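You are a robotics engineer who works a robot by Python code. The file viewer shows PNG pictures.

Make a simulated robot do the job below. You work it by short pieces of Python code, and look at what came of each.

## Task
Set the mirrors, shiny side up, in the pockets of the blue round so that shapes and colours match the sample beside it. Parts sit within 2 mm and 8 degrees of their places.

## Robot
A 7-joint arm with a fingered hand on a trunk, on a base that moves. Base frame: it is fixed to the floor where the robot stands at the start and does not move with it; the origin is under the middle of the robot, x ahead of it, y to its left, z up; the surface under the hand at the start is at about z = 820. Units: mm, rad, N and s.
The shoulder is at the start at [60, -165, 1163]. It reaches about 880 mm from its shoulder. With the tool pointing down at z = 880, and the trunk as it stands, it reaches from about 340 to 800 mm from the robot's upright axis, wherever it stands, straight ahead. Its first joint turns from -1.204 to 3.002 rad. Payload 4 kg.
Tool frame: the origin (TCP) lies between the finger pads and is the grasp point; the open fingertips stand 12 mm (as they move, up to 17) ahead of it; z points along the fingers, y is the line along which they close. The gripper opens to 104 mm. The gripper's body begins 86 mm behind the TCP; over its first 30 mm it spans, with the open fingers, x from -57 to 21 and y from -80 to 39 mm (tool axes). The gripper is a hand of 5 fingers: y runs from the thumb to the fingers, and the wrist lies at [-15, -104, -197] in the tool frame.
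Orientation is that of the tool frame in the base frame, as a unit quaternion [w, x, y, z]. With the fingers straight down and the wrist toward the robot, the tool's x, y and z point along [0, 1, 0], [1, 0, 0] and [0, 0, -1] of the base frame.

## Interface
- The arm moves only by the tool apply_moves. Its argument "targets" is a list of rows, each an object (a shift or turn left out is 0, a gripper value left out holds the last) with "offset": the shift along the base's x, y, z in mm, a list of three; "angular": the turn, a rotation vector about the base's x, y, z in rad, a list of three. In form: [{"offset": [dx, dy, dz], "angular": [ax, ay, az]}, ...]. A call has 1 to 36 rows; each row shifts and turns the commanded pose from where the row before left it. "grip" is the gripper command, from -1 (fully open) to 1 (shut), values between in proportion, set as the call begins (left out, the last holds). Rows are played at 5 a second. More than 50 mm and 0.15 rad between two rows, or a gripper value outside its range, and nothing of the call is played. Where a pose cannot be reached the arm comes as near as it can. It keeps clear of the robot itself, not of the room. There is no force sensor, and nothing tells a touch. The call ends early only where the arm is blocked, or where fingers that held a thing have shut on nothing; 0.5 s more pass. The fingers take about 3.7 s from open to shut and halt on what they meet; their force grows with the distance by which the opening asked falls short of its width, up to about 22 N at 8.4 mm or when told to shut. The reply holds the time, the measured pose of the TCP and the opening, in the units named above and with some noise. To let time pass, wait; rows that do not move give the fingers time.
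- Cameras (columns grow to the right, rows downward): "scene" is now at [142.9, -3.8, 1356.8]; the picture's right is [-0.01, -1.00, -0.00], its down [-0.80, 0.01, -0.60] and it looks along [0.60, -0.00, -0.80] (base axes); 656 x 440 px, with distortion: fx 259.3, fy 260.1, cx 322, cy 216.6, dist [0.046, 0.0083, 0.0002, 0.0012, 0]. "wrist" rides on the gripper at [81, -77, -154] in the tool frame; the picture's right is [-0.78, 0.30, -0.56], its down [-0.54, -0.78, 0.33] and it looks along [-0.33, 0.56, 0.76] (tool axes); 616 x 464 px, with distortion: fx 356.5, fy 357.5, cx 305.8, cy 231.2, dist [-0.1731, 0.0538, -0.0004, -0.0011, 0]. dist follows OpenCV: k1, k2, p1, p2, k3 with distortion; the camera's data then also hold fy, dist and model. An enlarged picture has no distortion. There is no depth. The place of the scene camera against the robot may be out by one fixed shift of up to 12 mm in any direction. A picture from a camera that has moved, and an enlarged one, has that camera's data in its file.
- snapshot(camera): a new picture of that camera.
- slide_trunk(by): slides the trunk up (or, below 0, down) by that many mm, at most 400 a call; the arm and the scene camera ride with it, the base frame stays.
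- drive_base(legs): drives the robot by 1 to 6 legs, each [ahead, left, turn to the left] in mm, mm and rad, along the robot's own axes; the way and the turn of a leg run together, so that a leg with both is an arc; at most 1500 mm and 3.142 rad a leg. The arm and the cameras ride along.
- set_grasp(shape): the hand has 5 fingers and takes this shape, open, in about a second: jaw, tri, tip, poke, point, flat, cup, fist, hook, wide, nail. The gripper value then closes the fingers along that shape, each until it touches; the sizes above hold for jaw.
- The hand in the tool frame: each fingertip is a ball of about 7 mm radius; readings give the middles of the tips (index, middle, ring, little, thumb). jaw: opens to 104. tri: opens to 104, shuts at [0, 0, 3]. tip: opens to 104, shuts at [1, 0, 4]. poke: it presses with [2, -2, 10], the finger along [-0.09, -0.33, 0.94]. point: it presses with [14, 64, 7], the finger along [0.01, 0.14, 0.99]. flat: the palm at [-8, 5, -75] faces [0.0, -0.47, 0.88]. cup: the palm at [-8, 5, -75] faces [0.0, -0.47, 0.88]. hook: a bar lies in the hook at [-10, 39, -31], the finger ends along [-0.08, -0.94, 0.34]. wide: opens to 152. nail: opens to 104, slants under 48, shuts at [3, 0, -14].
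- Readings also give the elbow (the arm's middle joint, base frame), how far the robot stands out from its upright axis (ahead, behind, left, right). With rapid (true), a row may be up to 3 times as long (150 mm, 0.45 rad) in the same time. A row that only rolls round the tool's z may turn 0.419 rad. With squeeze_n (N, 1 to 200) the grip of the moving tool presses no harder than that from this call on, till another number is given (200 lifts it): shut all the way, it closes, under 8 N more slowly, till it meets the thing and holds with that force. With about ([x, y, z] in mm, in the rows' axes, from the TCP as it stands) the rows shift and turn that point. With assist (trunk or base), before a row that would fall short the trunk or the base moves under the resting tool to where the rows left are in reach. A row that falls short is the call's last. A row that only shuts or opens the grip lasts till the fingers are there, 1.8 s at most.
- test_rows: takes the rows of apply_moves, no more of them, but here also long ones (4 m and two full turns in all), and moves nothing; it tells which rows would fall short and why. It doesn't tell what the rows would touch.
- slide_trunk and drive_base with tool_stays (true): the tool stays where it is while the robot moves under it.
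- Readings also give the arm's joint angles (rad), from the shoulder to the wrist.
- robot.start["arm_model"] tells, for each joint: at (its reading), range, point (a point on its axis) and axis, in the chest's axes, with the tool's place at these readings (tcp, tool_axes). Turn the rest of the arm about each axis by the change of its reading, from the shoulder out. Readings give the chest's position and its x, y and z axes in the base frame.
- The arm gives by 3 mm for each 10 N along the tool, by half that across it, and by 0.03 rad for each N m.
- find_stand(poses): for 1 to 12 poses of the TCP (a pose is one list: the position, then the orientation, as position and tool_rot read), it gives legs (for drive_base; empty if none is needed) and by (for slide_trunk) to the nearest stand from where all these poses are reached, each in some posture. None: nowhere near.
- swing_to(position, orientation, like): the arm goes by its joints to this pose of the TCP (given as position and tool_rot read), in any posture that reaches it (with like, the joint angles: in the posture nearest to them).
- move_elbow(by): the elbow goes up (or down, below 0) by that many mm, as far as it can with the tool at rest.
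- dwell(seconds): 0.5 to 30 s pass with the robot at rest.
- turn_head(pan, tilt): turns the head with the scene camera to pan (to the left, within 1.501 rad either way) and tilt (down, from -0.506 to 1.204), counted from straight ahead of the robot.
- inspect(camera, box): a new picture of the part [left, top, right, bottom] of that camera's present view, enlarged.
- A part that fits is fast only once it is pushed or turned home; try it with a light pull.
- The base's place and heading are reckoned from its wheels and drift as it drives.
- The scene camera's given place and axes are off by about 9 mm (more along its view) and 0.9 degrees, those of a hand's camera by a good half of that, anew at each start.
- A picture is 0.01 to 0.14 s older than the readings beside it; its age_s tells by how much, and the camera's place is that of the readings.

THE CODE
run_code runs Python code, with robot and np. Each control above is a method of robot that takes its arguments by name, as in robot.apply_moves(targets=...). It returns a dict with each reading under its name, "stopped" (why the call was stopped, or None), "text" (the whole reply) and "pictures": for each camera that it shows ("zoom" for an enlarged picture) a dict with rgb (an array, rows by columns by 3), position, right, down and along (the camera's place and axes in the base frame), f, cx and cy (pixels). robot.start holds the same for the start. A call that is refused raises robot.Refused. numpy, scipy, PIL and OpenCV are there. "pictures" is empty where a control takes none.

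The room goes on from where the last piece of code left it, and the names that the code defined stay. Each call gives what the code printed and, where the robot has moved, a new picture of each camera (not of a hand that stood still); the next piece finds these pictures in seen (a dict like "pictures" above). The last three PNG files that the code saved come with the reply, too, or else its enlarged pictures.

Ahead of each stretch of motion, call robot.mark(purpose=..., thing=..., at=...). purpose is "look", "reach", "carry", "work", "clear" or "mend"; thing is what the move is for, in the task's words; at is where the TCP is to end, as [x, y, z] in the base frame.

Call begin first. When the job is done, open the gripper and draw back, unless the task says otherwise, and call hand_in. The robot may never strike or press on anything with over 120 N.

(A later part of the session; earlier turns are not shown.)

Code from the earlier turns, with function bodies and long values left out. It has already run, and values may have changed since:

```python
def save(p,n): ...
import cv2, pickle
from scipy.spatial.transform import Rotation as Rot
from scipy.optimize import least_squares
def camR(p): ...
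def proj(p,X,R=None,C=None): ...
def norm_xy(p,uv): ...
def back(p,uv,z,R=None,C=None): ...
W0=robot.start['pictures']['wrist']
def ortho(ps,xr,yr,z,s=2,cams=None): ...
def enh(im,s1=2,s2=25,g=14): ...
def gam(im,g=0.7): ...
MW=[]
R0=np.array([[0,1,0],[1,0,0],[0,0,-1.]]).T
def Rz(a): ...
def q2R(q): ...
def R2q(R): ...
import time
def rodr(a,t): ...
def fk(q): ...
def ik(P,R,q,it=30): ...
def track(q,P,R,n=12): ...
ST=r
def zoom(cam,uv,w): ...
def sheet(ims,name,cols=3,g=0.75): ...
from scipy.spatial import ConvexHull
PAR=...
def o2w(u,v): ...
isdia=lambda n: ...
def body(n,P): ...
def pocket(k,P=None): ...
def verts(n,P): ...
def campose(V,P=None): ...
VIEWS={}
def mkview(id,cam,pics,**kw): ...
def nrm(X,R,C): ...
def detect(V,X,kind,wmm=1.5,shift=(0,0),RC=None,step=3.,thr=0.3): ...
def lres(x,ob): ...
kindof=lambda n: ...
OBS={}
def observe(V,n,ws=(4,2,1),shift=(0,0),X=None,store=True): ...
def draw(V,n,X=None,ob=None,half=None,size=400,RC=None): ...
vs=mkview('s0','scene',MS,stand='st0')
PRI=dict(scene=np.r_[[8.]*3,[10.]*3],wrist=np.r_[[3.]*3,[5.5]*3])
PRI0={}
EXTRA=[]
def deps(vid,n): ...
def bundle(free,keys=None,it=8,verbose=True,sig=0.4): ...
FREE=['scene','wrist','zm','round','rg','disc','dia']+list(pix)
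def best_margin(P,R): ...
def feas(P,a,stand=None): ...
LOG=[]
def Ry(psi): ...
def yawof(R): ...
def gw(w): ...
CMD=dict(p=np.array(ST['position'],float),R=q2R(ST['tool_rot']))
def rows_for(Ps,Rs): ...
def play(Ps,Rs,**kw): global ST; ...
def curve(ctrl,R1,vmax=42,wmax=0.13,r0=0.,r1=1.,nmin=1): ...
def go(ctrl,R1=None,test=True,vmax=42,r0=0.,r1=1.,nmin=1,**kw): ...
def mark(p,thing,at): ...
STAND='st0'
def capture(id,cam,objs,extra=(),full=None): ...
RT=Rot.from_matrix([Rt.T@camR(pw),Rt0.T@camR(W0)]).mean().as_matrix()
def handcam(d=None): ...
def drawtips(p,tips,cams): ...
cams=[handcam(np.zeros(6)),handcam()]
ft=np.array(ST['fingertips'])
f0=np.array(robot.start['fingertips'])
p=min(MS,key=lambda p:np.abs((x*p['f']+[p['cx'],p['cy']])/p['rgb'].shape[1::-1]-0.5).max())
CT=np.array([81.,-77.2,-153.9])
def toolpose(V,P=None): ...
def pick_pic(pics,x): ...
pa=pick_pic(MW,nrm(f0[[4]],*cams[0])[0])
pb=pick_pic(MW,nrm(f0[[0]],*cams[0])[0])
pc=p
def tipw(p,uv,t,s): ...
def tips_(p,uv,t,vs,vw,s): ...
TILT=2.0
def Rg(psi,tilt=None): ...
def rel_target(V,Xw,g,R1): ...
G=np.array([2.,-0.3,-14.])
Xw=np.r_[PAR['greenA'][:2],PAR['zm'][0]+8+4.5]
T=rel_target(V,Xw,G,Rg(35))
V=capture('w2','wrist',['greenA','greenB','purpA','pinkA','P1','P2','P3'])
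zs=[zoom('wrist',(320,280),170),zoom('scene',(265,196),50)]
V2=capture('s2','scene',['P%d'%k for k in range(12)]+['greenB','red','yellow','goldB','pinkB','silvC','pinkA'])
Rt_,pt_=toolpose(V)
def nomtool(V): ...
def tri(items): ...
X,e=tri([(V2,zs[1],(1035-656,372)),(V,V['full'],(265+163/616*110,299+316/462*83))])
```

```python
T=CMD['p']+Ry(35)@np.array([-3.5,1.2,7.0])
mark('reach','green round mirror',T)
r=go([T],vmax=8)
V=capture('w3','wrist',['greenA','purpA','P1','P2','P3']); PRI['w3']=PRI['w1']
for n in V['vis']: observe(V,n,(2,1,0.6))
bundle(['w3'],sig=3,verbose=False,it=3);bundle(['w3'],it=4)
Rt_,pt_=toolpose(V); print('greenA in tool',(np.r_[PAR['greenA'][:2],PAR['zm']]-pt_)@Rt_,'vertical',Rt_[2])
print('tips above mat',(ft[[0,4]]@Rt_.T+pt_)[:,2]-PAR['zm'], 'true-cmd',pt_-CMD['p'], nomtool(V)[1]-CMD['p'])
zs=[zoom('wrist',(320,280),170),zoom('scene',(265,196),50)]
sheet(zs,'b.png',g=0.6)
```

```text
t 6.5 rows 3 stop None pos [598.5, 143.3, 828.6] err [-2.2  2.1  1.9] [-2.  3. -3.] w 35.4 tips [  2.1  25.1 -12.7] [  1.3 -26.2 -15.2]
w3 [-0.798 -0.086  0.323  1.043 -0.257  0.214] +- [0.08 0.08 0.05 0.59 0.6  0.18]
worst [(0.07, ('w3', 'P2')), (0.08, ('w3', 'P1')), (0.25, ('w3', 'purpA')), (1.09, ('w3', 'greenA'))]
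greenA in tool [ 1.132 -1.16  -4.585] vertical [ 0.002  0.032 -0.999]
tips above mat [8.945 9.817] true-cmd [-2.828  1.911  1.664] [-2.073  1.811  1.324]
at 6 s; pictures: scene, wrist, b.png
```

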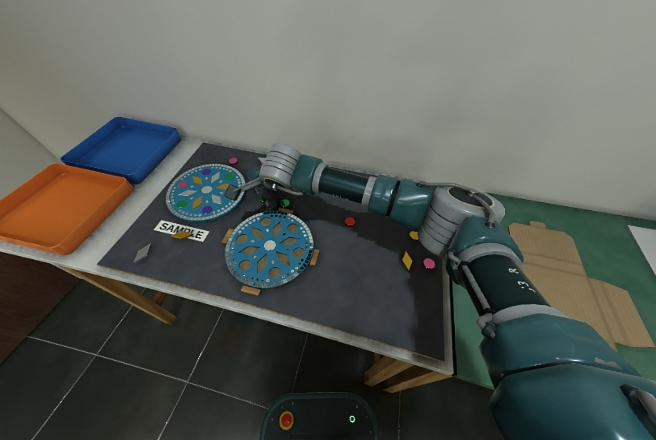

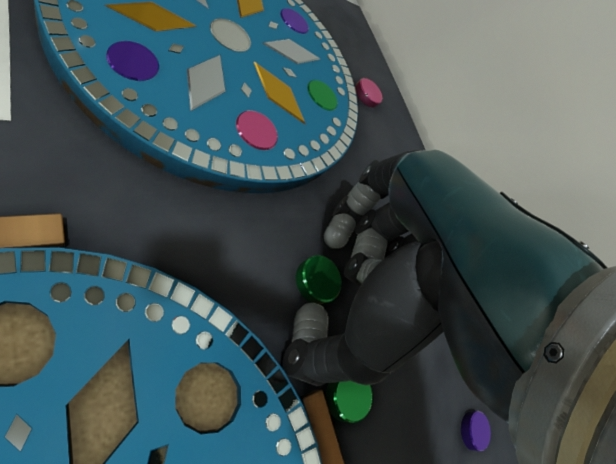

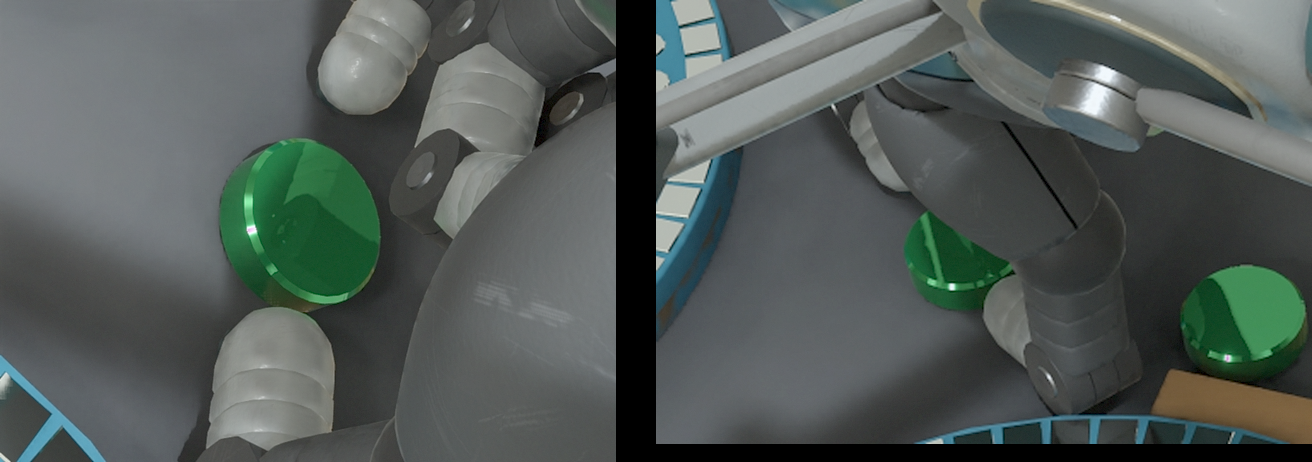

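```python
T=CMD['p']+Ry(35)@np.array([-0.6,0,1.0])
r=play([T],[CMD['R']],grip=1,squeeze_n=5)
zs=[zoom('wrist',(320,280),170),zoom('scene',(265,196),50)]
sheet(zs,'b.png',g=0.6)
```

```text
t 7.1 rows 1 stop None pos [598.8, 143.2, 829.5] err [-2.3  2.5  3.8] [-2.  3. -3.] w 27.9 tips [  2.7  18.6 -12.5] [  1.4 -21.6 -15.8]
at 7 s; pictures: scene, wrist, b.png
```

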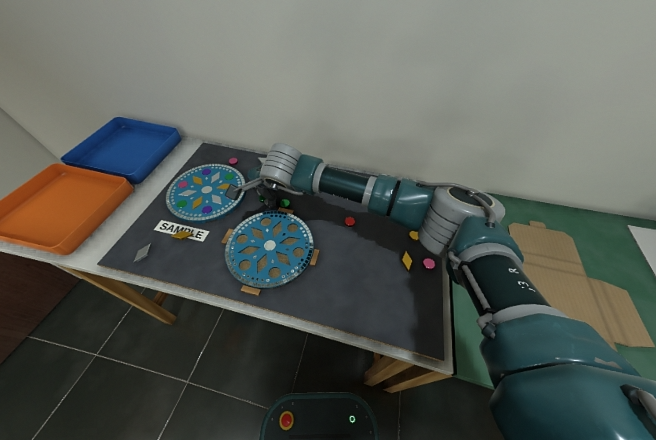

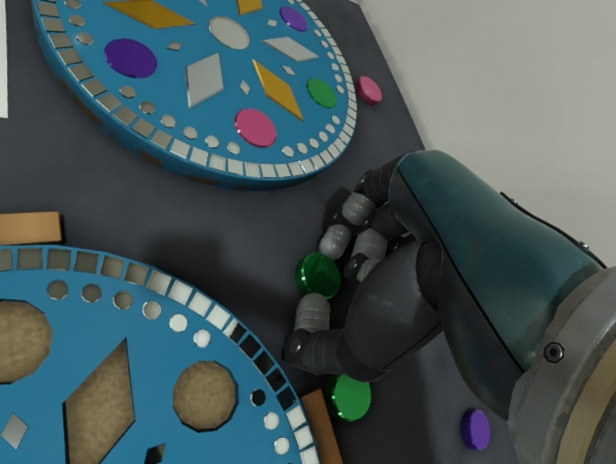

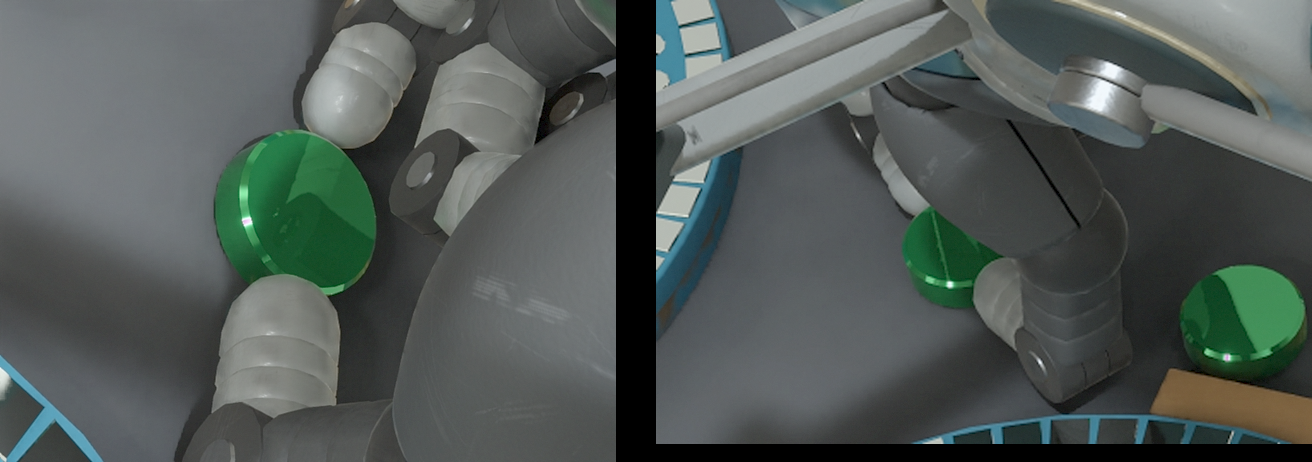

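```python
Tp=pocket(5)[0]
mark('carry','green round mirror',Tp)
p=CMD['p']
r=play([p+[0,0,z] for z in(0,1,5,12,20,27)],[CMD['R']]*6)
zs=[zoom('wrist',(320,280),120),zoom('scene',(265,190),50)]
sheet(zs,'b.png',g=0.6)
```

```text
t 8.8 rows 6 stop None pos [598.9, 142.1, 854.3] err [-2.2  1.4  1.6] [-2.  3. -3.] w 17.7 tips [  1.9  15.4 -12.7] [  2.1 -18.6 -15.6]
at 9 s; pictures: scene, wrist, b.png
```

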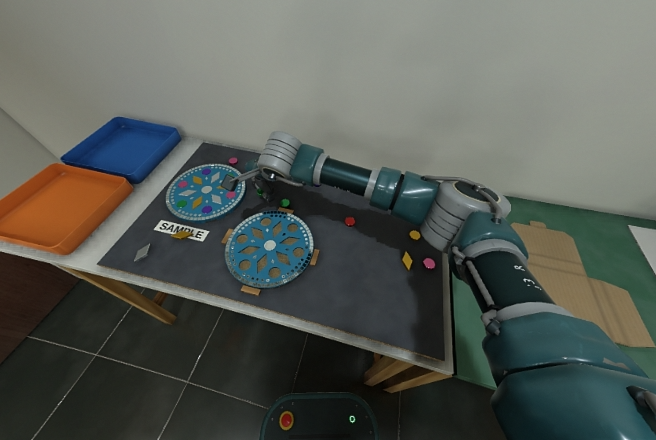

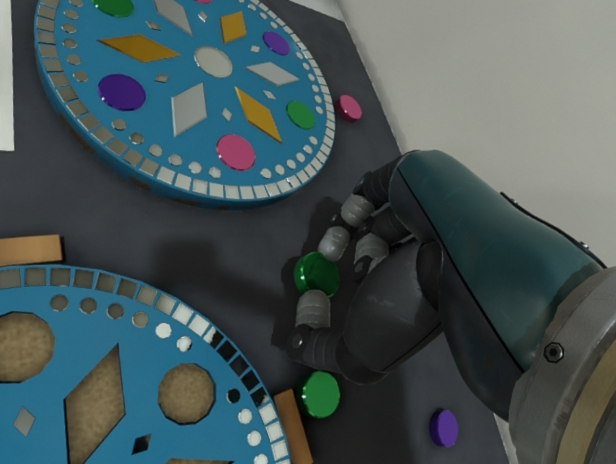

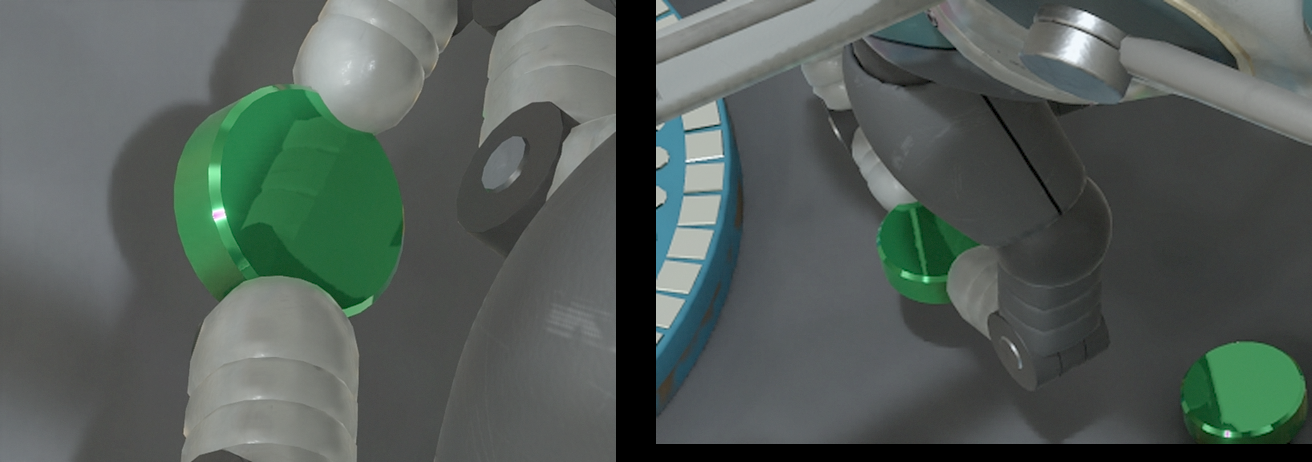

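```python
def fingermask(O,ft_=None,rad=8.8):
    """True for edge points (normalised wrist coords) not hidden by the two fingertips"""
    ft_=np.array(ST['fingertips']) if ft_ is None else ft_; Rh,Ch=handcam(); d=np.c_[O,np.ones(len(O))]@Rh.T; d/=np.linalg.norm(d,axis=1)[:,None]
    ok=np.ones(len(O),bool)
    for t,e in((ft_[0],FDIR[0]),(ft_[4],FDIR[1])):
        for s in(0,4,8,12,16,20):
            v=t+s*e-Ch; ok&=np.linalg.norm(v-(d@v)[:,None]*d,axis=1)>rad
    return ok
FDIR=[np.array([0,0.85,-0.5]),np.array([-0.15,-0.98,-0.1])]
def heldX(n,h):  # in the tool frame; h = x,y,z of bottom centre, tilt x, tilt y, yaw
    Rb=Rot.from_rotvec([h[3],h[4],0]).as_matrix()@R0.T@Rz(h[5])
    return body(n,PAR)@Rb.T+h[:3]
def fit_held(n,h0,V,ws=(2,1,0.5),stilt=0.05,sz=2.,Vs=None,inner=True):
    h=np.array(h0,float); h0=h.copy(); RC=handcam(); f=V['pics'][0]['f']; k=len(body(n,PAR))//3; ft_=np.array(V['st']['fingertips'])
    for it,w in enumerate(ws):
        X=heldX(n,h); ob=detect(V,X,'hull',w,RC=RC); m=fingermask(ob[2],ft_); ob=tuple(a[m] for a in ob)
        if inner and it==len(ws)-1:
            for off in(k,2*k):
                o2=detect(V,X[off:off+k],'hull',0.3,RC=RC,thr=0.95)
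                if o2 is not None:
                    hull=set(ConvexHull(nrm(X,*RC)).vertices)
                    x=nrm(X,*RC); xt=x[2*k:].mean(0); dn=x[:k].mean(0)-xt; dn/=np.linalg.norm(dn)
                    e=x[o2[1]+off]-x[o2[0]+off]; nn=e[:,::-1]*[1,-1]/np.linalg.norm(e,axis=1)[:,None]; nn*=np.sign(((o2[2]-xt)*nn).sum(1))[:,None]
                    m=fingermask(o2[2],ft_)&(nn@dn>0.15)
                    ob=(np.r_[ob[0],o2[0][m]+off],np.r_[ob[1],o2[1][m]+off],np.r_[ob[2],o2[2][m]])
        def fn(h):
            r=lres(nrm(heldX(n,h),*RC),ob)*f; c=0.6+w; r=np.sign(r)*c*np.sqrt(np.log1p((r/c)**2))
            return np.r_[r/0.6*np.sqrt(25/len(r)),(h[3:5]-h0[3:5])/stilt,(h[2]-h0[2])/sz,(h[5]-h0[5])*(1 if isdia(n) else 100)]
        s=least_squares(fn,h,x_scale=[1,1,1,.05,.05,.05]); h=s.x
    sd=np.sqrt(np.diag(np.linalg.inv(s.jac.T@s.jac)))
    print('held',n,h[:3].round(2),np.degrees(h[3:]).round(1),'+-',sd[:3].round(2),np.degrees(sd[3:]).round(1),'med',np.median(np.abs(lres(nrm(heldX(n,h),*RC),ob)*f)).round(2),len(ob[0]))
    return h,draw(V,n,heldX(n,h),ob,size=600,RC=RC)
def inhand_box(V=None,n=None,h=None):
    p=robot.snapshot(camera='wrist')['pictures']['wrist']; Vt=dict(id='tmp',cam='wrist',R=camR(p),C=np.array(p['position'],float),stand=STAND)
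    Rt,pt=toolpose(Vt); return p,heldX(n,h)@Rt.T+pt
h0=np.array([1.5,-1,-4.6,np.radians(2),0,0])
p,X=inhand_box(n='greenA',h=h0)
V=capture('w4','wrist',['purpA','P1','P2','P3'],[X],full=p); PRI['w4']=PRI['w1']
h,im=fit_held('greenA',h0,V,inner=False); h,im2=fit_held('greenA',h0,V)
for n in V['vis']: observe(V,n,(2,1,0.6))
bundle(['w4'],sig=3,verbose=False,it=3);bundle(['w4'],it=4)
Rt_,pt_=toolpose(V); print('true-cmd',pt_-CMD['p'], nomtool(V)[1]-CMD['p'],Rt_[2])
Vs=mkview('tmps','scene',[zs[1]],stand=STAND)
sheet([im,im2,draw(Vs,'greenA',heldX('greenA',h)@Rt_.T+pt_,size=600)],'a.png')
```

```text
held greenA [ 3.27 -0.47 -5.44] [3.3 1.5 0. ] +- [0.19 0.23 0.33] [0.6 0.5 0.6] med 0.26 108
held greenA [ 3.04 -0.31 -5.08] [4.  0.2 0. ] +- [0.19 0.23 0.33] [0.6 0.4 0.6] med 0.35 134
w4 [-0.701 -0.968 -0.683  0.642  1.196 -0.155] +- [0.3  0.32 0.06 1.95 1.82 0.18]
worst [(0.05, ('w4', 'P2')), (0.06, ('w4', 'P1')), (0.06, ('w4', 'P3')), (0.15, ('w4', 'purpA'))]
true-cmd [-2.983  1.016  0.789] [-2.097  1.905  1.627] [ 0.001  0.031 -1.   ]
at 9 s; pictures: a.png
```

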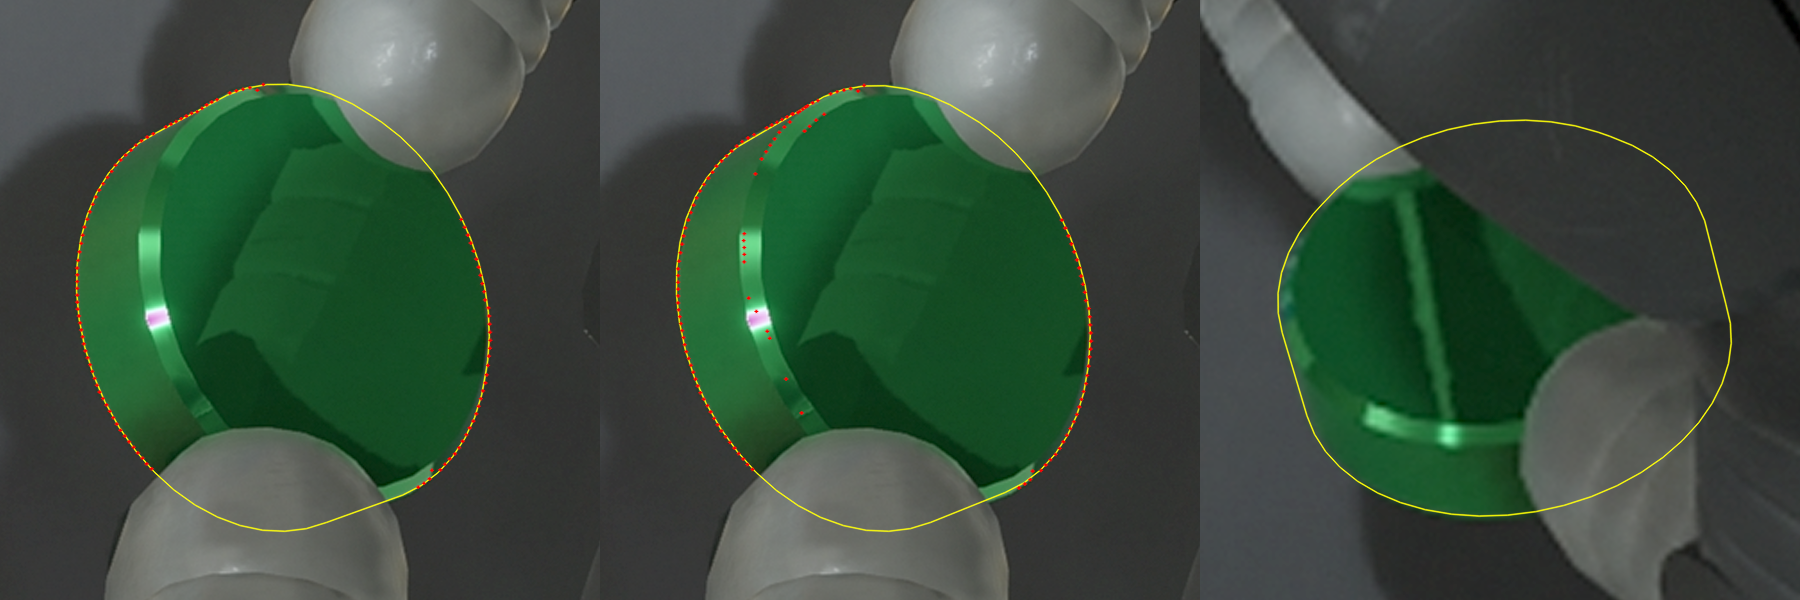

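```python
_verts0=verts
PAR['dot']=np.array([85.3,3.4,0.8,7.5])
def verts(n,P):
    if n[0]=='D':
        k=int(n[1:]); r,rr,hh,st=P['dot']; cx,cy,th,h=P['round']; a=th+(k//6)*np.pi/3+np.radians((k%6-2.5)*st)
        t=np.arange(20)*np.pi/10; ring=np.c_[cx+r*np.cos(a)+rr*np.cos(t),cy+r*np.sin(a)+rr*np.sin(t),np.full(20,P['zm'][0]+h)]
        return np.vstack([ring,ring+[0,0,hh]])
    X=_verts0(n,P)
    if n in SEAT: X=X+[0,0,P['round'][3]-P['rg'][5]]
    return X
SEAT={}
def deps(vid,n):
    V=VIEWS[vid]; d=[V['cam'],vid,V.get('stand'),'zm']
    return d+(['round','rg'] if n[0] in 'PF' else ['round','dot'] if n[0]=='D' else [n,'dia' if isdia(n) else 'disc'])
DOTS=['D%d'%k for k in range(36)]
def obs_dots(V,ws=(1,0.6)):
    for n in DOTS:
        o=observe(V,n,ws)
        if o and (o[2]>0.9 or o[1]<14): OBS.pop((V['id'],n))
for k in('w1','w3','w4'): obs_dots(VIEWS[k],(1.5,0.8))
obs_dots(vs,(1.5,0.8))
bundle(['dot'],sig=3,verbose=False,it=3);bundle(['dot'],it=4)
WV=['w0','w1','w2','w3','w4']
EXTRA.pop()
for k in WV: PRI[k]=np.r_[[1.]*3,[2.]*3]
t=time.time(); bundle(FREE+WV+['s1','s2','dot'],verbose=False,it=4); print(time.time()-t)
for k in['scene','wrist','zm','round','rg','disc','dia','dot','greenA']+WV: print(k,PAR[k])
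for k in('w1','w2','w3'):
    Rt_,pt_=toolpose(VIEWS[k]); ht=np.r_[(np.r_[PAR['greenA'][:2],PAR['zm']]-pt_)@Rt_,Rt_[2,1],-Rt_[2,0],0]; print(ht)
    fit_held('greenA',ht,VIEWS[k],ws=(0.5,0.3),inner=False)
```

```text
dot [85.169  3.506 -0.056  7.501] +- [0.01 0.01 0.05 0.  ]
worst [(0.47, ('w4', 'D11')), (0.49, ('s0', 'D5')), (0.5, ('w1', 'D3')), (0.51, ('s0', 'D0')), (0.56, ('s0', 'D8'))]
0.7605936527252197
scene [  0.241  -6.739 -11.31  -10.501   9.069  -3.008]
wrist [-2.748  6.161 -7.804 -2.154 -4.252  2.584]
zm [833.371]
round [448.251 110.675  -0.272   9.895]
rg [46.923 26.342 12.102 69.879 13.039  3.837 -0.   ]
disc [12.415  8.044  0.86   1.118]
dia [24.807 11.195  8.103  1.007  0.994]
dot [85.327  3.503 -0.039  7.501]
greenA [596.318 143.495   0.   ]
w0 [ 0.581  0.777 -0.303 -0.66   0.752  0.946]
w1 [-0.159 -1.241 -0.573  0.256  0.528  0.407]
w2 [ 0.425  0.896  0.838  0.585 -0.244 -0.74 ]
w3 [-0.405  0.307  0.39   0.169 -0.37  -0.021]
w4 [-0.42  -0.737 -0.559  0.684  0.3   -0.528]
[ 6.198 -6.372 31.382  0.002  0.001  0.   ]
held greenA [ 6.41 -6.7  30.73] [0.4 0.  0. ] +- [0.15 0.16 0.32] [0.7 0.7 0.6] med 0.41 201
[-1.417 -0.382  1.362  0.031 -0.     0.   ]
held greenA [-0.71 -1.24  0.05] [ 4.4  0.5 -0.1] +- [0.18 0.19 0.31] [0.5 0.5 0.6] med 0.36 189
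[ 1.284 -1.381 -4.911  0.031 -0.001  0.   ]
held greenA [ 1.95 -2.17 -6.09] [ 3.   0.4 -0.1] +- [0.15 0.16 0.25] [0.5 0.5 0.6] med 0.34 208
at 9 s; pictures: none, as the robot has not moved
```

```python
PRI['rg']=np.array([9,9,9,0.003,9,9,0.001]);PRI0['rg']=np.array([47,26,12,70.,13,4,0])
for k in('w1','w2','w3'):
    observe(VIEWS[k],'greenA',(0.5,0.3)); ob=OBS[(k,'greenA')]; m=fingermask(ob[2],ft); OBS[(k,'greenA')]=tuple(a[m] for a in ob)
OBS.pop(('w1','greenB'))
PRI['disc']=np.array([0.004,0.05,.1,.1]);PRI0['disc']=np.array([12.53,8,1,1.1])
bundle(FREE+WV+['s1','s2','dot'],verbose=False,it=10)
for k in['scene','wrist','zm','round','rg','disc','dia','dot','greenA']+WV: print(k,PAR[k])
for k in('w1','w2','w3'):
    Rt_,pt_=toolpose(VIEWS[k]); ht=np.r_[(np.r_[PAR['greenA'][:2],PAR['zm']]-pt_)@Rt_,Rt_[2,1],-Rt_[2,0],0]; print(ht)
    fit_held('greenA',ht,VIEWS[k],ws=(0.5,0.3),inner=False)
h,im=fit_held('greenA',h,VIEWS['w4'],ws=(0.5,0.3),inner=False)
Rt_,pt_=toolpose(VIEWS['w4']); OFF=pt_-CMD['p']; print(OFF)
R1=Rg(35,2.6)
T=pocket(5)[0]+[0,0,6]-R1@h[:3]-OFF; print(T,CMD['p'])
mark('carry','green round mirror',T)
r=go([CMD['p']+[-10,0,15],T+[0,0,25],T],R1,vmax=34)
```

```text
scene [  0.452  -6.645 -12.164 -10.471   9.086  -3.119]
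wrist [-2.744  6.141 -7.86  -1.962 -4.318  2.526]
zm [833.032]
round [448.213 110.655  -0.272   9.922]
rg [47.004 26.388 12.123 70.    13.062  3.845 -0.   ]
disc [12.527  7.976  0.936  1.261]
dia [24.858 11.219  8.103  1.01   0.99 ]
dot [85.477  3.511 -0.045  7.501]
greenA [596.616 143.53    0.   ]
w0 [ 0.457  0.651  0.035 -0.904  0.635  0.88 ]
w1 [-0.112 -1.203 -0.628  0.247  0.565  0.409]
w2 [ 0.459  0.938  0.734  0.576 -0.142 -0.709]
w3 [-0.38   0.328  0.278  0.285 -0.354  0.042]
w4 [-0.393 -0.708 -0.635  0.715  0.311 -0.52 ]
[ 6.049 -6.162 31.663  0.002  0.001  0.   ]
held greenA [ 5.94 -6.11 31.79] [-0.1 -0.4 -0. ] +- [0.15 0.16 0.31] [0.7 0.7 0.6] med 0.33 202
[-1.585 -0.165  1.592  0.031 -0.001  0.   ]
held greenA [-1.19 -0.68  0.84] [ 4.1  0.2 -0. ] +- [0.18 0.19 0.31] [0.5 0.5 0.6] med 0.4 192
[ 1.117 -1.169 -4.681  0.031 -0.001  0.   ]
held greenA [ 1.42 -1.55 -5.24] [ 2.8 -0.2 -0.1] +- [0.16 0.17 0.27] [0.5 0.5 0.6] med 0.46 210
held greenA [ 2.87 -0.08 -4.88] [3.2 1.  0.1] +- [0.2  0.24 0.34] [0.7 0.5 0.6] med 0.23 106
[-2.545  1.243  0.943]
[403.639 157.217 843.14 ] [601.074 140.692 852.747]
t 11.0 rows 9 stop None pos [402.3, 158.8, 844.6] err [-1.3  1.6  1.5] [-3.  3. -6.] w 17.9 tips [  1.9  15.4 -12.7] [  2.1 -18.6 -15.6]
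at 11 s; pictures: scene, wrist
```

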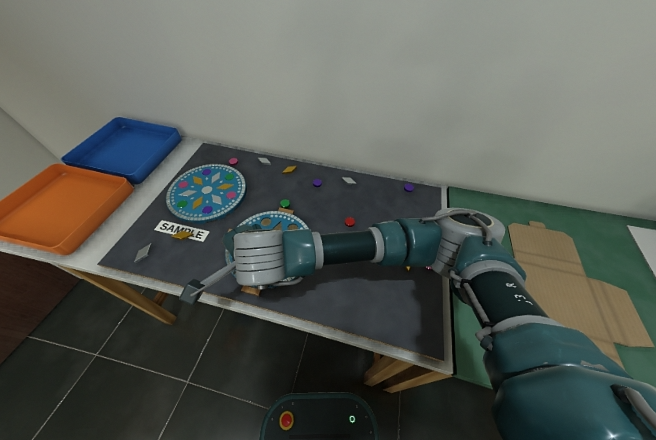

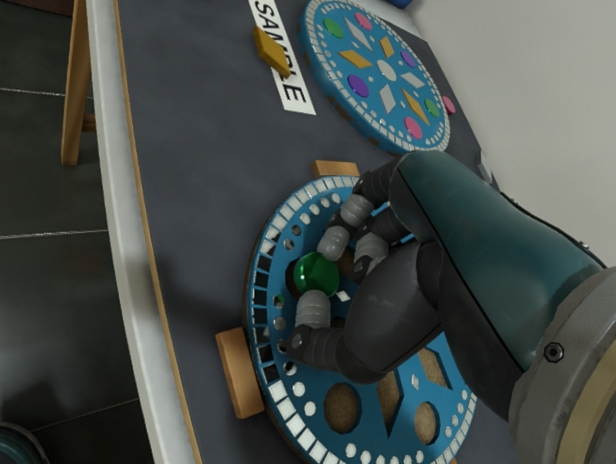

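```python
HAND=np.array([(616,255),(500,185),(440,146),(400,148),(355,175),(335,205),(316,245),(322,260),(342,258),(342,275),(346,290),(335,325),(328,295),(312,286),(296,298),(285,345),(292,366),(335,377),(370,388),(410,365),(440,335),(460,385),(505,425),(510,464),(616,464)],np.int32)
def setmask(poly):
    global HM
    HM=np.zeros((464,616),np.uint8); cv2.fillPoly(HM,[np.array(poly,np.int32)],1)
setmask(HAND)
def free_of_hand(O):
    uv=proj(W0,np.c_[O,np.ones(len(O))],np.eye(3),np.zeros(3)); u=np.clip(uv[:,0],0,615).astype(int); v=np.clip(uv[:,1],0,463).astype(int)
    return HM[v,u]==0
FILLED={}
NV=[5]
def lmarks(): return ['P%d'%k for k in range(12) if k not in FILLED]
def localize(V,objs,first=4):
    vid=V['id']; f=V['pics'][0]['f']
    for w,sig in((first,12),(first*0.6,5),(1.5,2),(0.7,0.6),(0.4,0.4)):
        for k in [k for k in OBS if k[0]==vid]: OBS.pop(k)
        for n in objs:
            if n[0]=='D' and w>2.5: continue
            ob=detect(V,verts(n,PAR),'rim' if n[0]=='P' else kindof(n),w,step=3 if w<1 else 6)
            if ob is None: continue
            if V['cam']=='wrist':
                m=free_of_hand(ob[2])&fingermask(ob[2],np.array(V['st']['fingertips'])); ob=tuple(a[m] for a in ob)
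            if len(ob[0])>=15: OBS[(vid,n)]=ob
        keys=[k for k in OBS if k[0]==vid]
        bundle([vid],keys,it=4,verbose=False,sig=sig)
    med={k[1]:round(float(np.median(np.abs(lres(nrm(verts(k[1],PAR),*campose(V)),OBS[k])))*f),2) for k in keys}
    print(vid,PAR[vid].round(1),{k:v for k,v in med.items() if k[0]!='D'},'dots',len([k for k in med if k[0]=='D']),np.median([v for k,v in med.items() if k[0]=='D'] or [0]))
def visible(objs,p):
    Vt=dict(id='tmp',cam='wrist',R=camR(p),C=np.array(p['position'],float),stand=STAND); R,C=campose(Vt); out=[]
    for n in objs:
        X=verts(n,PAR)
        if ((X-C)@R)[:,2].min()<20: continue
        x=nrm(X,R,C)
        if np.abs(x).max()<1.3 and free_of_hand(x).mean()>0.3: out.append(n)
    return out
def look_round(n=None,h=None,skip=(),extra=(),more=(),first=4):
    global V,OFF
    p=robot.snapshot(camera='wrist')['pictures']['wrist']; ex=list(extra)
    if h is not None: p,X=inhand_box(n=n,h=h); ex=[X]+ex
    objs=visible([m for m in lmarks() if m not in skip]+DOTS+list(more),p)
    vid='w%d'%NV[0]; NV[0]+=1
    V=capture(vid,'wrist',ex+objs,full=p); PRI[vid]=np.r_[[1.5]*3,[3.]*3]
    localize(V,V['vis'],first)
    Rt_,pt_=toolpose(V); OFF=pt_-CMD['p']; print('true-cmd',OFF.round(2),(Rot.from_matrix(Rt_@CMD['R'].T).as_rotvec()*1000).round(1),'nom-cmd',(nomtool(V)[1]-CMD['p']).round(2))
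    return V
def over(n,k,h,skipself=True,first=4,**kw):
    V=look_round(n,h,skip=['P%d'%k] if skipself else [],first=first)
    h,im=fit_held(n,h,V,inner=False,**kw)
    Rt_,pt_=toolpose(V); c,a=pocket(k); X=Rt_@h[:3]+pt_
    Rb=Rt_@Rot.from_rotvec([h[3],h[4],0]).as_matrix()@R0.T@Rz(h[5])
    da=(np.arctan2(Rb[1,0],Rb[0,0])-a+np.pi/2)%np.pi-np.pi/2
    print('piece-pocket',(X-c).round(2),'up',np.degrees(Rb[:2,2]).round(1),'yaw err',np.degrees(da).round(2) if isdia(n) else '-')
    sheet([im,draw(V,'P%d'%k,size=600)],'a.png')
    return h,X-c,(da if isdia(n) else 0),Rb[:,2]
h,e,da,up=over('greenA',5,h)
```

```text
w5 [ 0.2 -0.9 -0.4  2.   0.4 -0.5] {'P7': 0.07, 'P8': 0.11, 'P9': 0.29, 'P10': 0.26} dots 17 0.52
true-cmd [-1.99  0.7   1.35] [-3.1  1.9 -2.8] nom-cmd [-2.14  1.36  1.85]
held greenA [ 2.88  0.17 -4.82] [0.6 1.  0.1] +- [0.17 0.21 0.29] [0.7 0.5 0.6] med 0.19 134
piece-pocket [ 0.77 -0.37  6.35] up [-0.9 -1.8] yaw err -
at 11 s; pictures: a.png
```

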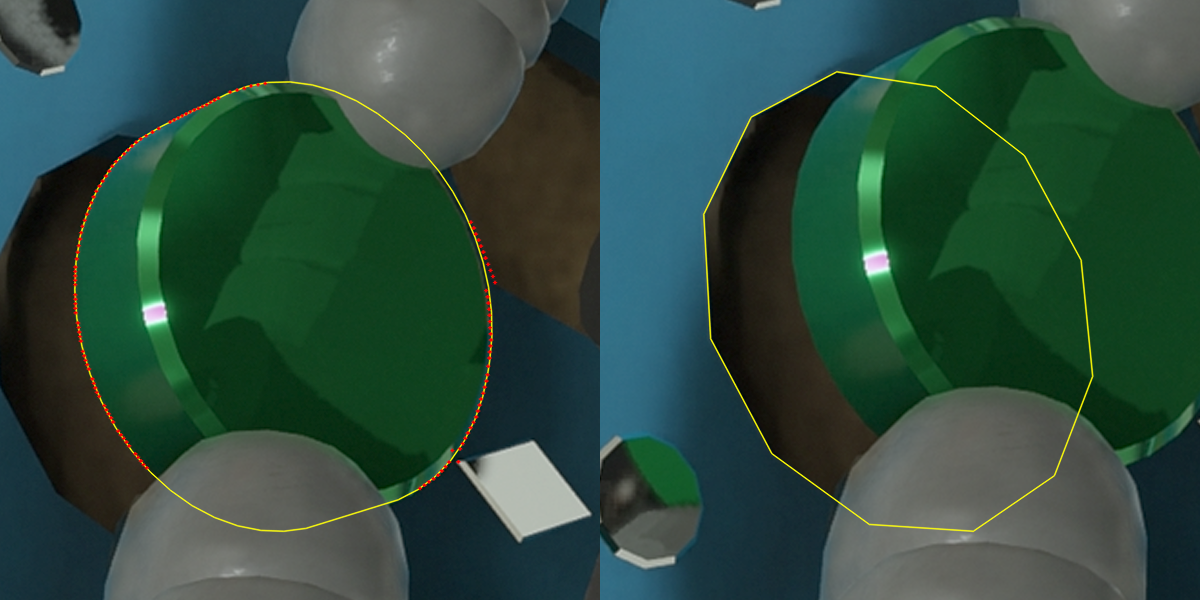

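```python
T=CMD['p']-e+[0,0,0.6]
mark('carry','green round mirror',T)
r=go([T],vmax=8)
h,e,da,up=over('greenA',5,h,first=2)
```

```text
t 12.0 rows 3 stop None pos [401.9, 158.6, 839.5] err [-1.   1.   2.1] [-2.  0. -3.] w 18.0 tips [  1.9  15.4 -12.7] [  2.1 -18.6 -15.6]
w6 [-0.2 -0.8 -0.3  1.5  1.8  0.1] {'P7': 0.1, 'P8': 0.12, 'P9': 0.32, 'P10': 0.15} dots 15 0.53
true-cmd [-2.38  0.58  0.92] [-3.4  3.7 -2.7] nom-cmd [-1.97  1.14  1.43]
held greenA [ 5.6  -2.54 -9.12] [3.8 2.1 0. ] +- [0.17 0.19 0.29] [0.6 0.5 0.6] med 0.58 129
piece-pocket [-4.3   0.47  4.37] up [ 2.3 -0.8] yaw err -
at 12 s; pictures: scene, wrist, a.png
```

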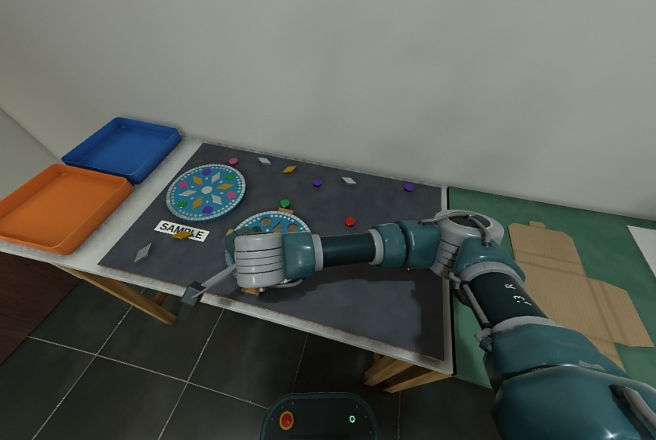

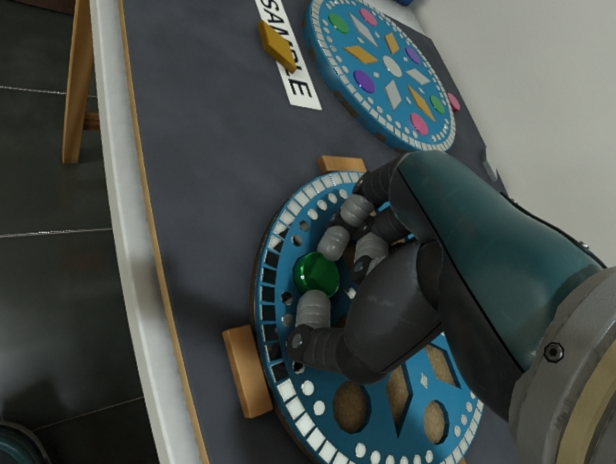

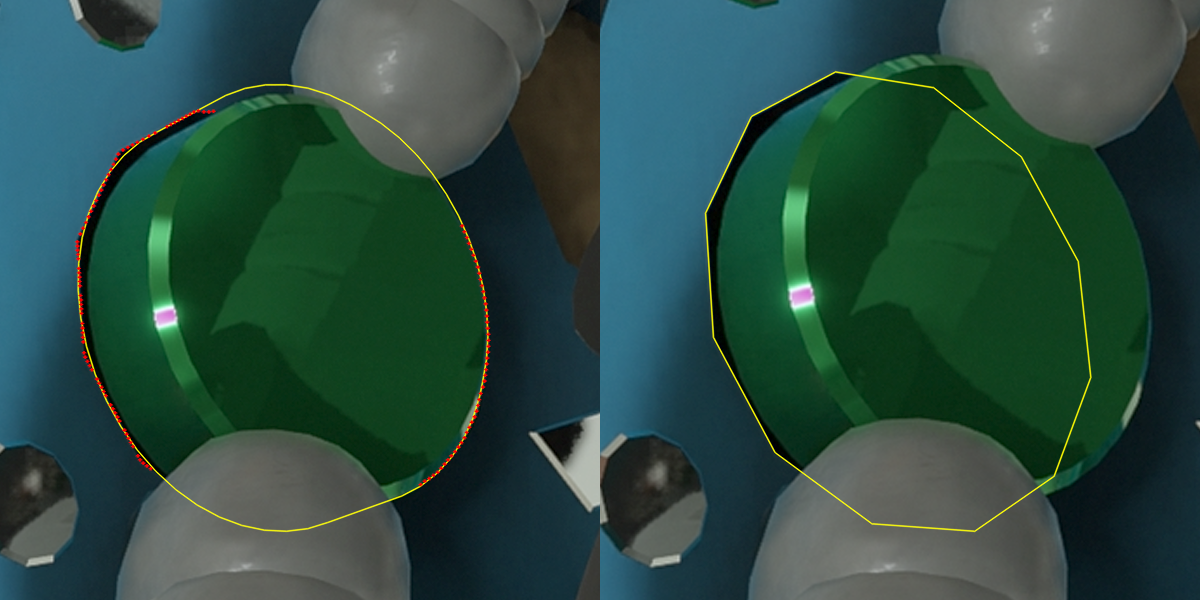

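```python
h=np.array([2.88,0.1,-4.85,np.radians(2.6),np.radians(1),0])
Rt_,pt_=toolpose(V); print(Rt_@h[:3]+pt_-pocket(5)[0])
h2,im=fit_held('greenA',h,V,ws=(0.25,0.2),inner=False); e=Rt_@h2[:3]+pt_-pocket(5)[0]; print(e)
sheet([im],'a.png')
```

```text
[-0.445 -0.16   0.208]
held greenA [ 3.04 -0.15 -5.13] [2.3 1.5 0. ] +- [0.17 0.2  0.29] [0.6 0.5 0.6] med 0.26 136
[-0.755 -0.175  0.475]
at 12 s; pictures: a.png
```

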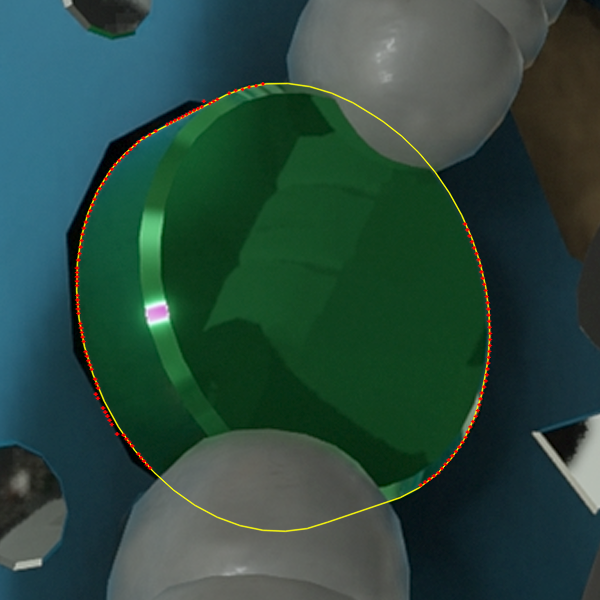

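```python
T=CMD['p']+[0.55,0.15,-0.3]
r=play([T],[CMD['R']])
look_round('greenA',h,skip=['P5'],first=2)
Rt_,pt_=toolpose(V); e=Rt_@((h+h2)/2)[:3]+pt_-pocket(5)[0]; print(e)
z0=zoom('wrist',(320,280),120)
if np.hypot(*e[:2])<0.45:
    mark('clear','green round mirror',T)
    r=play([T],[CMD['R']],grip=gw(32))
sheet([z0,zoom('wrist',(320,280),120)],'a.png',g=0.6)
```

```text
t 12.5 rows 1 stop None pos [402.4, 160.4, 838.8] err [-1.   2.7  1.7] [-2.  0. -3.] w 18.0 tips [  1.9  15.4 -12.7] [  2.1 -18.6 -15.6]
w7 [ 0.1 -1.2 -0.1 -2.5  1.9 -0.4] {'P7': 0.08, 'P8': 0.09, 'P9': 0.26, 'P10': 0.22} dots 16 0.53
true-cmd [-2.07  0.64  1.27] [-3.7  3.4 -2.5] nom-cmd [-1.84  2.22  1.61]
[0.262 0.044 0.386]
t 14.0 rows 1 stop None pos [402.5, 160.3, 838.7] err [-0.9  2.6  1.6] [-2.  0. -3.] w 33.9 tips [  2.1  23.5 -14.1] [  1.  -26.  -14.8]
at 14 s; pictures: scene, wrist, a.png
```

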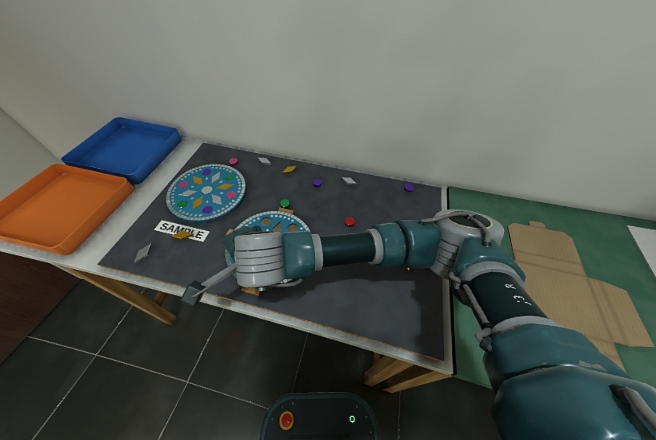

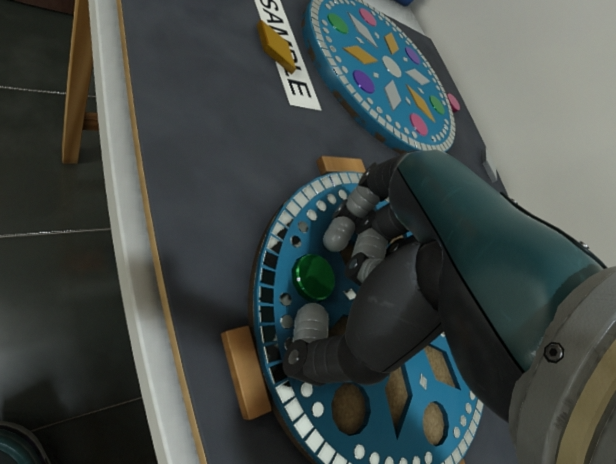

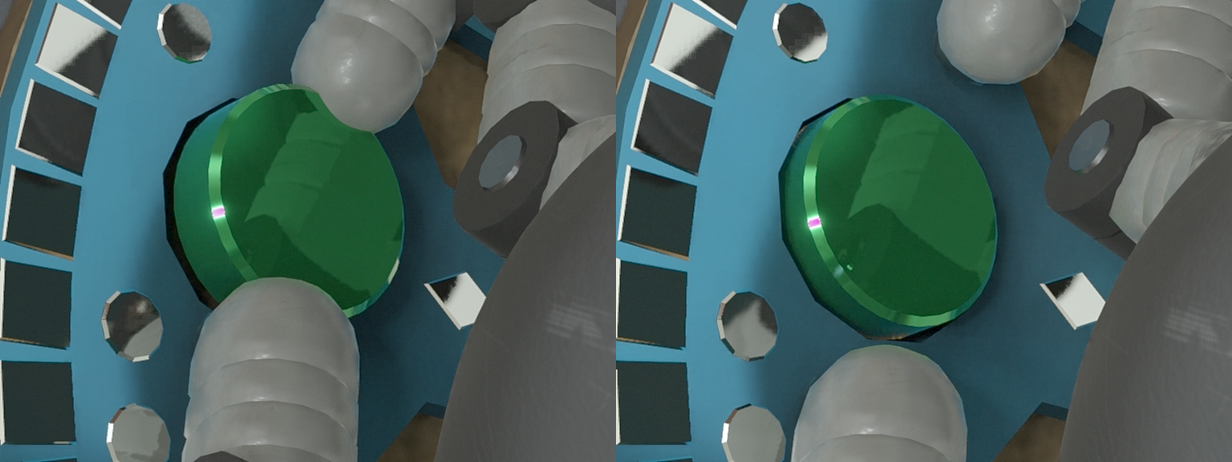

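```python
def seated(n,k):
    FILLED[k]=n; SEAT[n]=k
    for key in [q for q in OBS if q[1]==n]: OBS.pop(key)
    c,a=pocket(k); PAR[n]=np.r_[c[:2],a if isdia(n) else 0]
    if n in FREE: FREE.remove(n)
look_round(skip=['P5'],more=['goldC'],first=2)
observe(V,'goldC',(1.5,0.8,0.5))
bundle(['goldC'])
im=draw(V,'goldC')
seated('greenA',5)
T=CMD['p']+[15,35,50]
mark('clear','green round mirror',T)
r=go([CMD['p']+[0,0,35],T],Rg(33,0),vmax=30)
mark('reach','gold diamond mirror',np.r_[PAR['goldC'][:2],845])
ST=robot.set_grasp(shape='tip'); print(ST['text'])
T=np.r_[PAR['goldC'][:2],PAR['zm'][0]+32]-OFF
psi=np.degrees(PAR['goldC'][2])-65.5
r=go([T+[0,0,40],T],Rg(psi,0),grip=gw(31))
sheet([im,zoom('wrist',(320,280),200),zoom('scene',(182,228),50)],'a.png',g=0.6)
```

```text
w8 [ 0.  -1.3 -0.2 -2.   1.6 -0.3] {'P7': 0.08, 'P8': 0.09, 'P9': 0.25, 'P10': 0.19, 'goldC': 0.85} dots 14 0.45
true-cmd [-1.97  0.6   1.23] [-3.4  3.2 -2.4] nom-cmd [-1.75  2.2   1.61]
goldC [481.846 322.579   1.691] +- [0.06 0.09 0.  ]
worst [(0.43, ('w8', 'goldC')), (0.44, ('s0', 'goldC'))]
t 16.1 rows 5 stop None pos [416.9, 195.0, 888.4] err [-1.5  2.3  1.3] [ 3. -4.  0.] w 32.3 tips [  2.1  23.5 -14.1] [  1.7 -23.9 -14.6]
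time_s: 17.0
position: [416.8, 195.0, 888.4]
tool_rot: [0.001, 0.476, 0.879, 0.003]
width: 92.0
shape: tip
fingertips: [[-0.6, 55.9, 2.7], [-8.7, -3.3, -47.8], [-24.7, -6.8, -55.3], [-36.0, -7.6, -61.7], [0.3, -58.4, 2.0]]
joint angles: [1.154, 0.126, -1.449, 1.939, -2.536, 1.503, -2.011]
elbow: [373.3, -188.4, 1027.6]
trunk travel left (down, up): [-658.0, 252.0]
robot x, y, heading: [3.4, -0.2, -0.002]
stands out: [475.0, 240.0, 240.0, 252.0]
chest position: [4.5, -1.1, 1163.1]
chest axes: [[1.0, 0.0, -0.0025], [0.0, 1.0, 0.0007], [0.0025, -0.0007, 1.0]]
head pan, tilt: [-0.01, 0.922]
t 19.6 rows 7 stop None pos [482.9, 323.6, 867.6] err [-0.9  1.6  3.8] [-1. -6.  1.] w 29.4 tips [ 1.3 22.6  4.1] [  0.  -24.4   2.3]
at 20 s; pictures: scene, wrist, a.png
```

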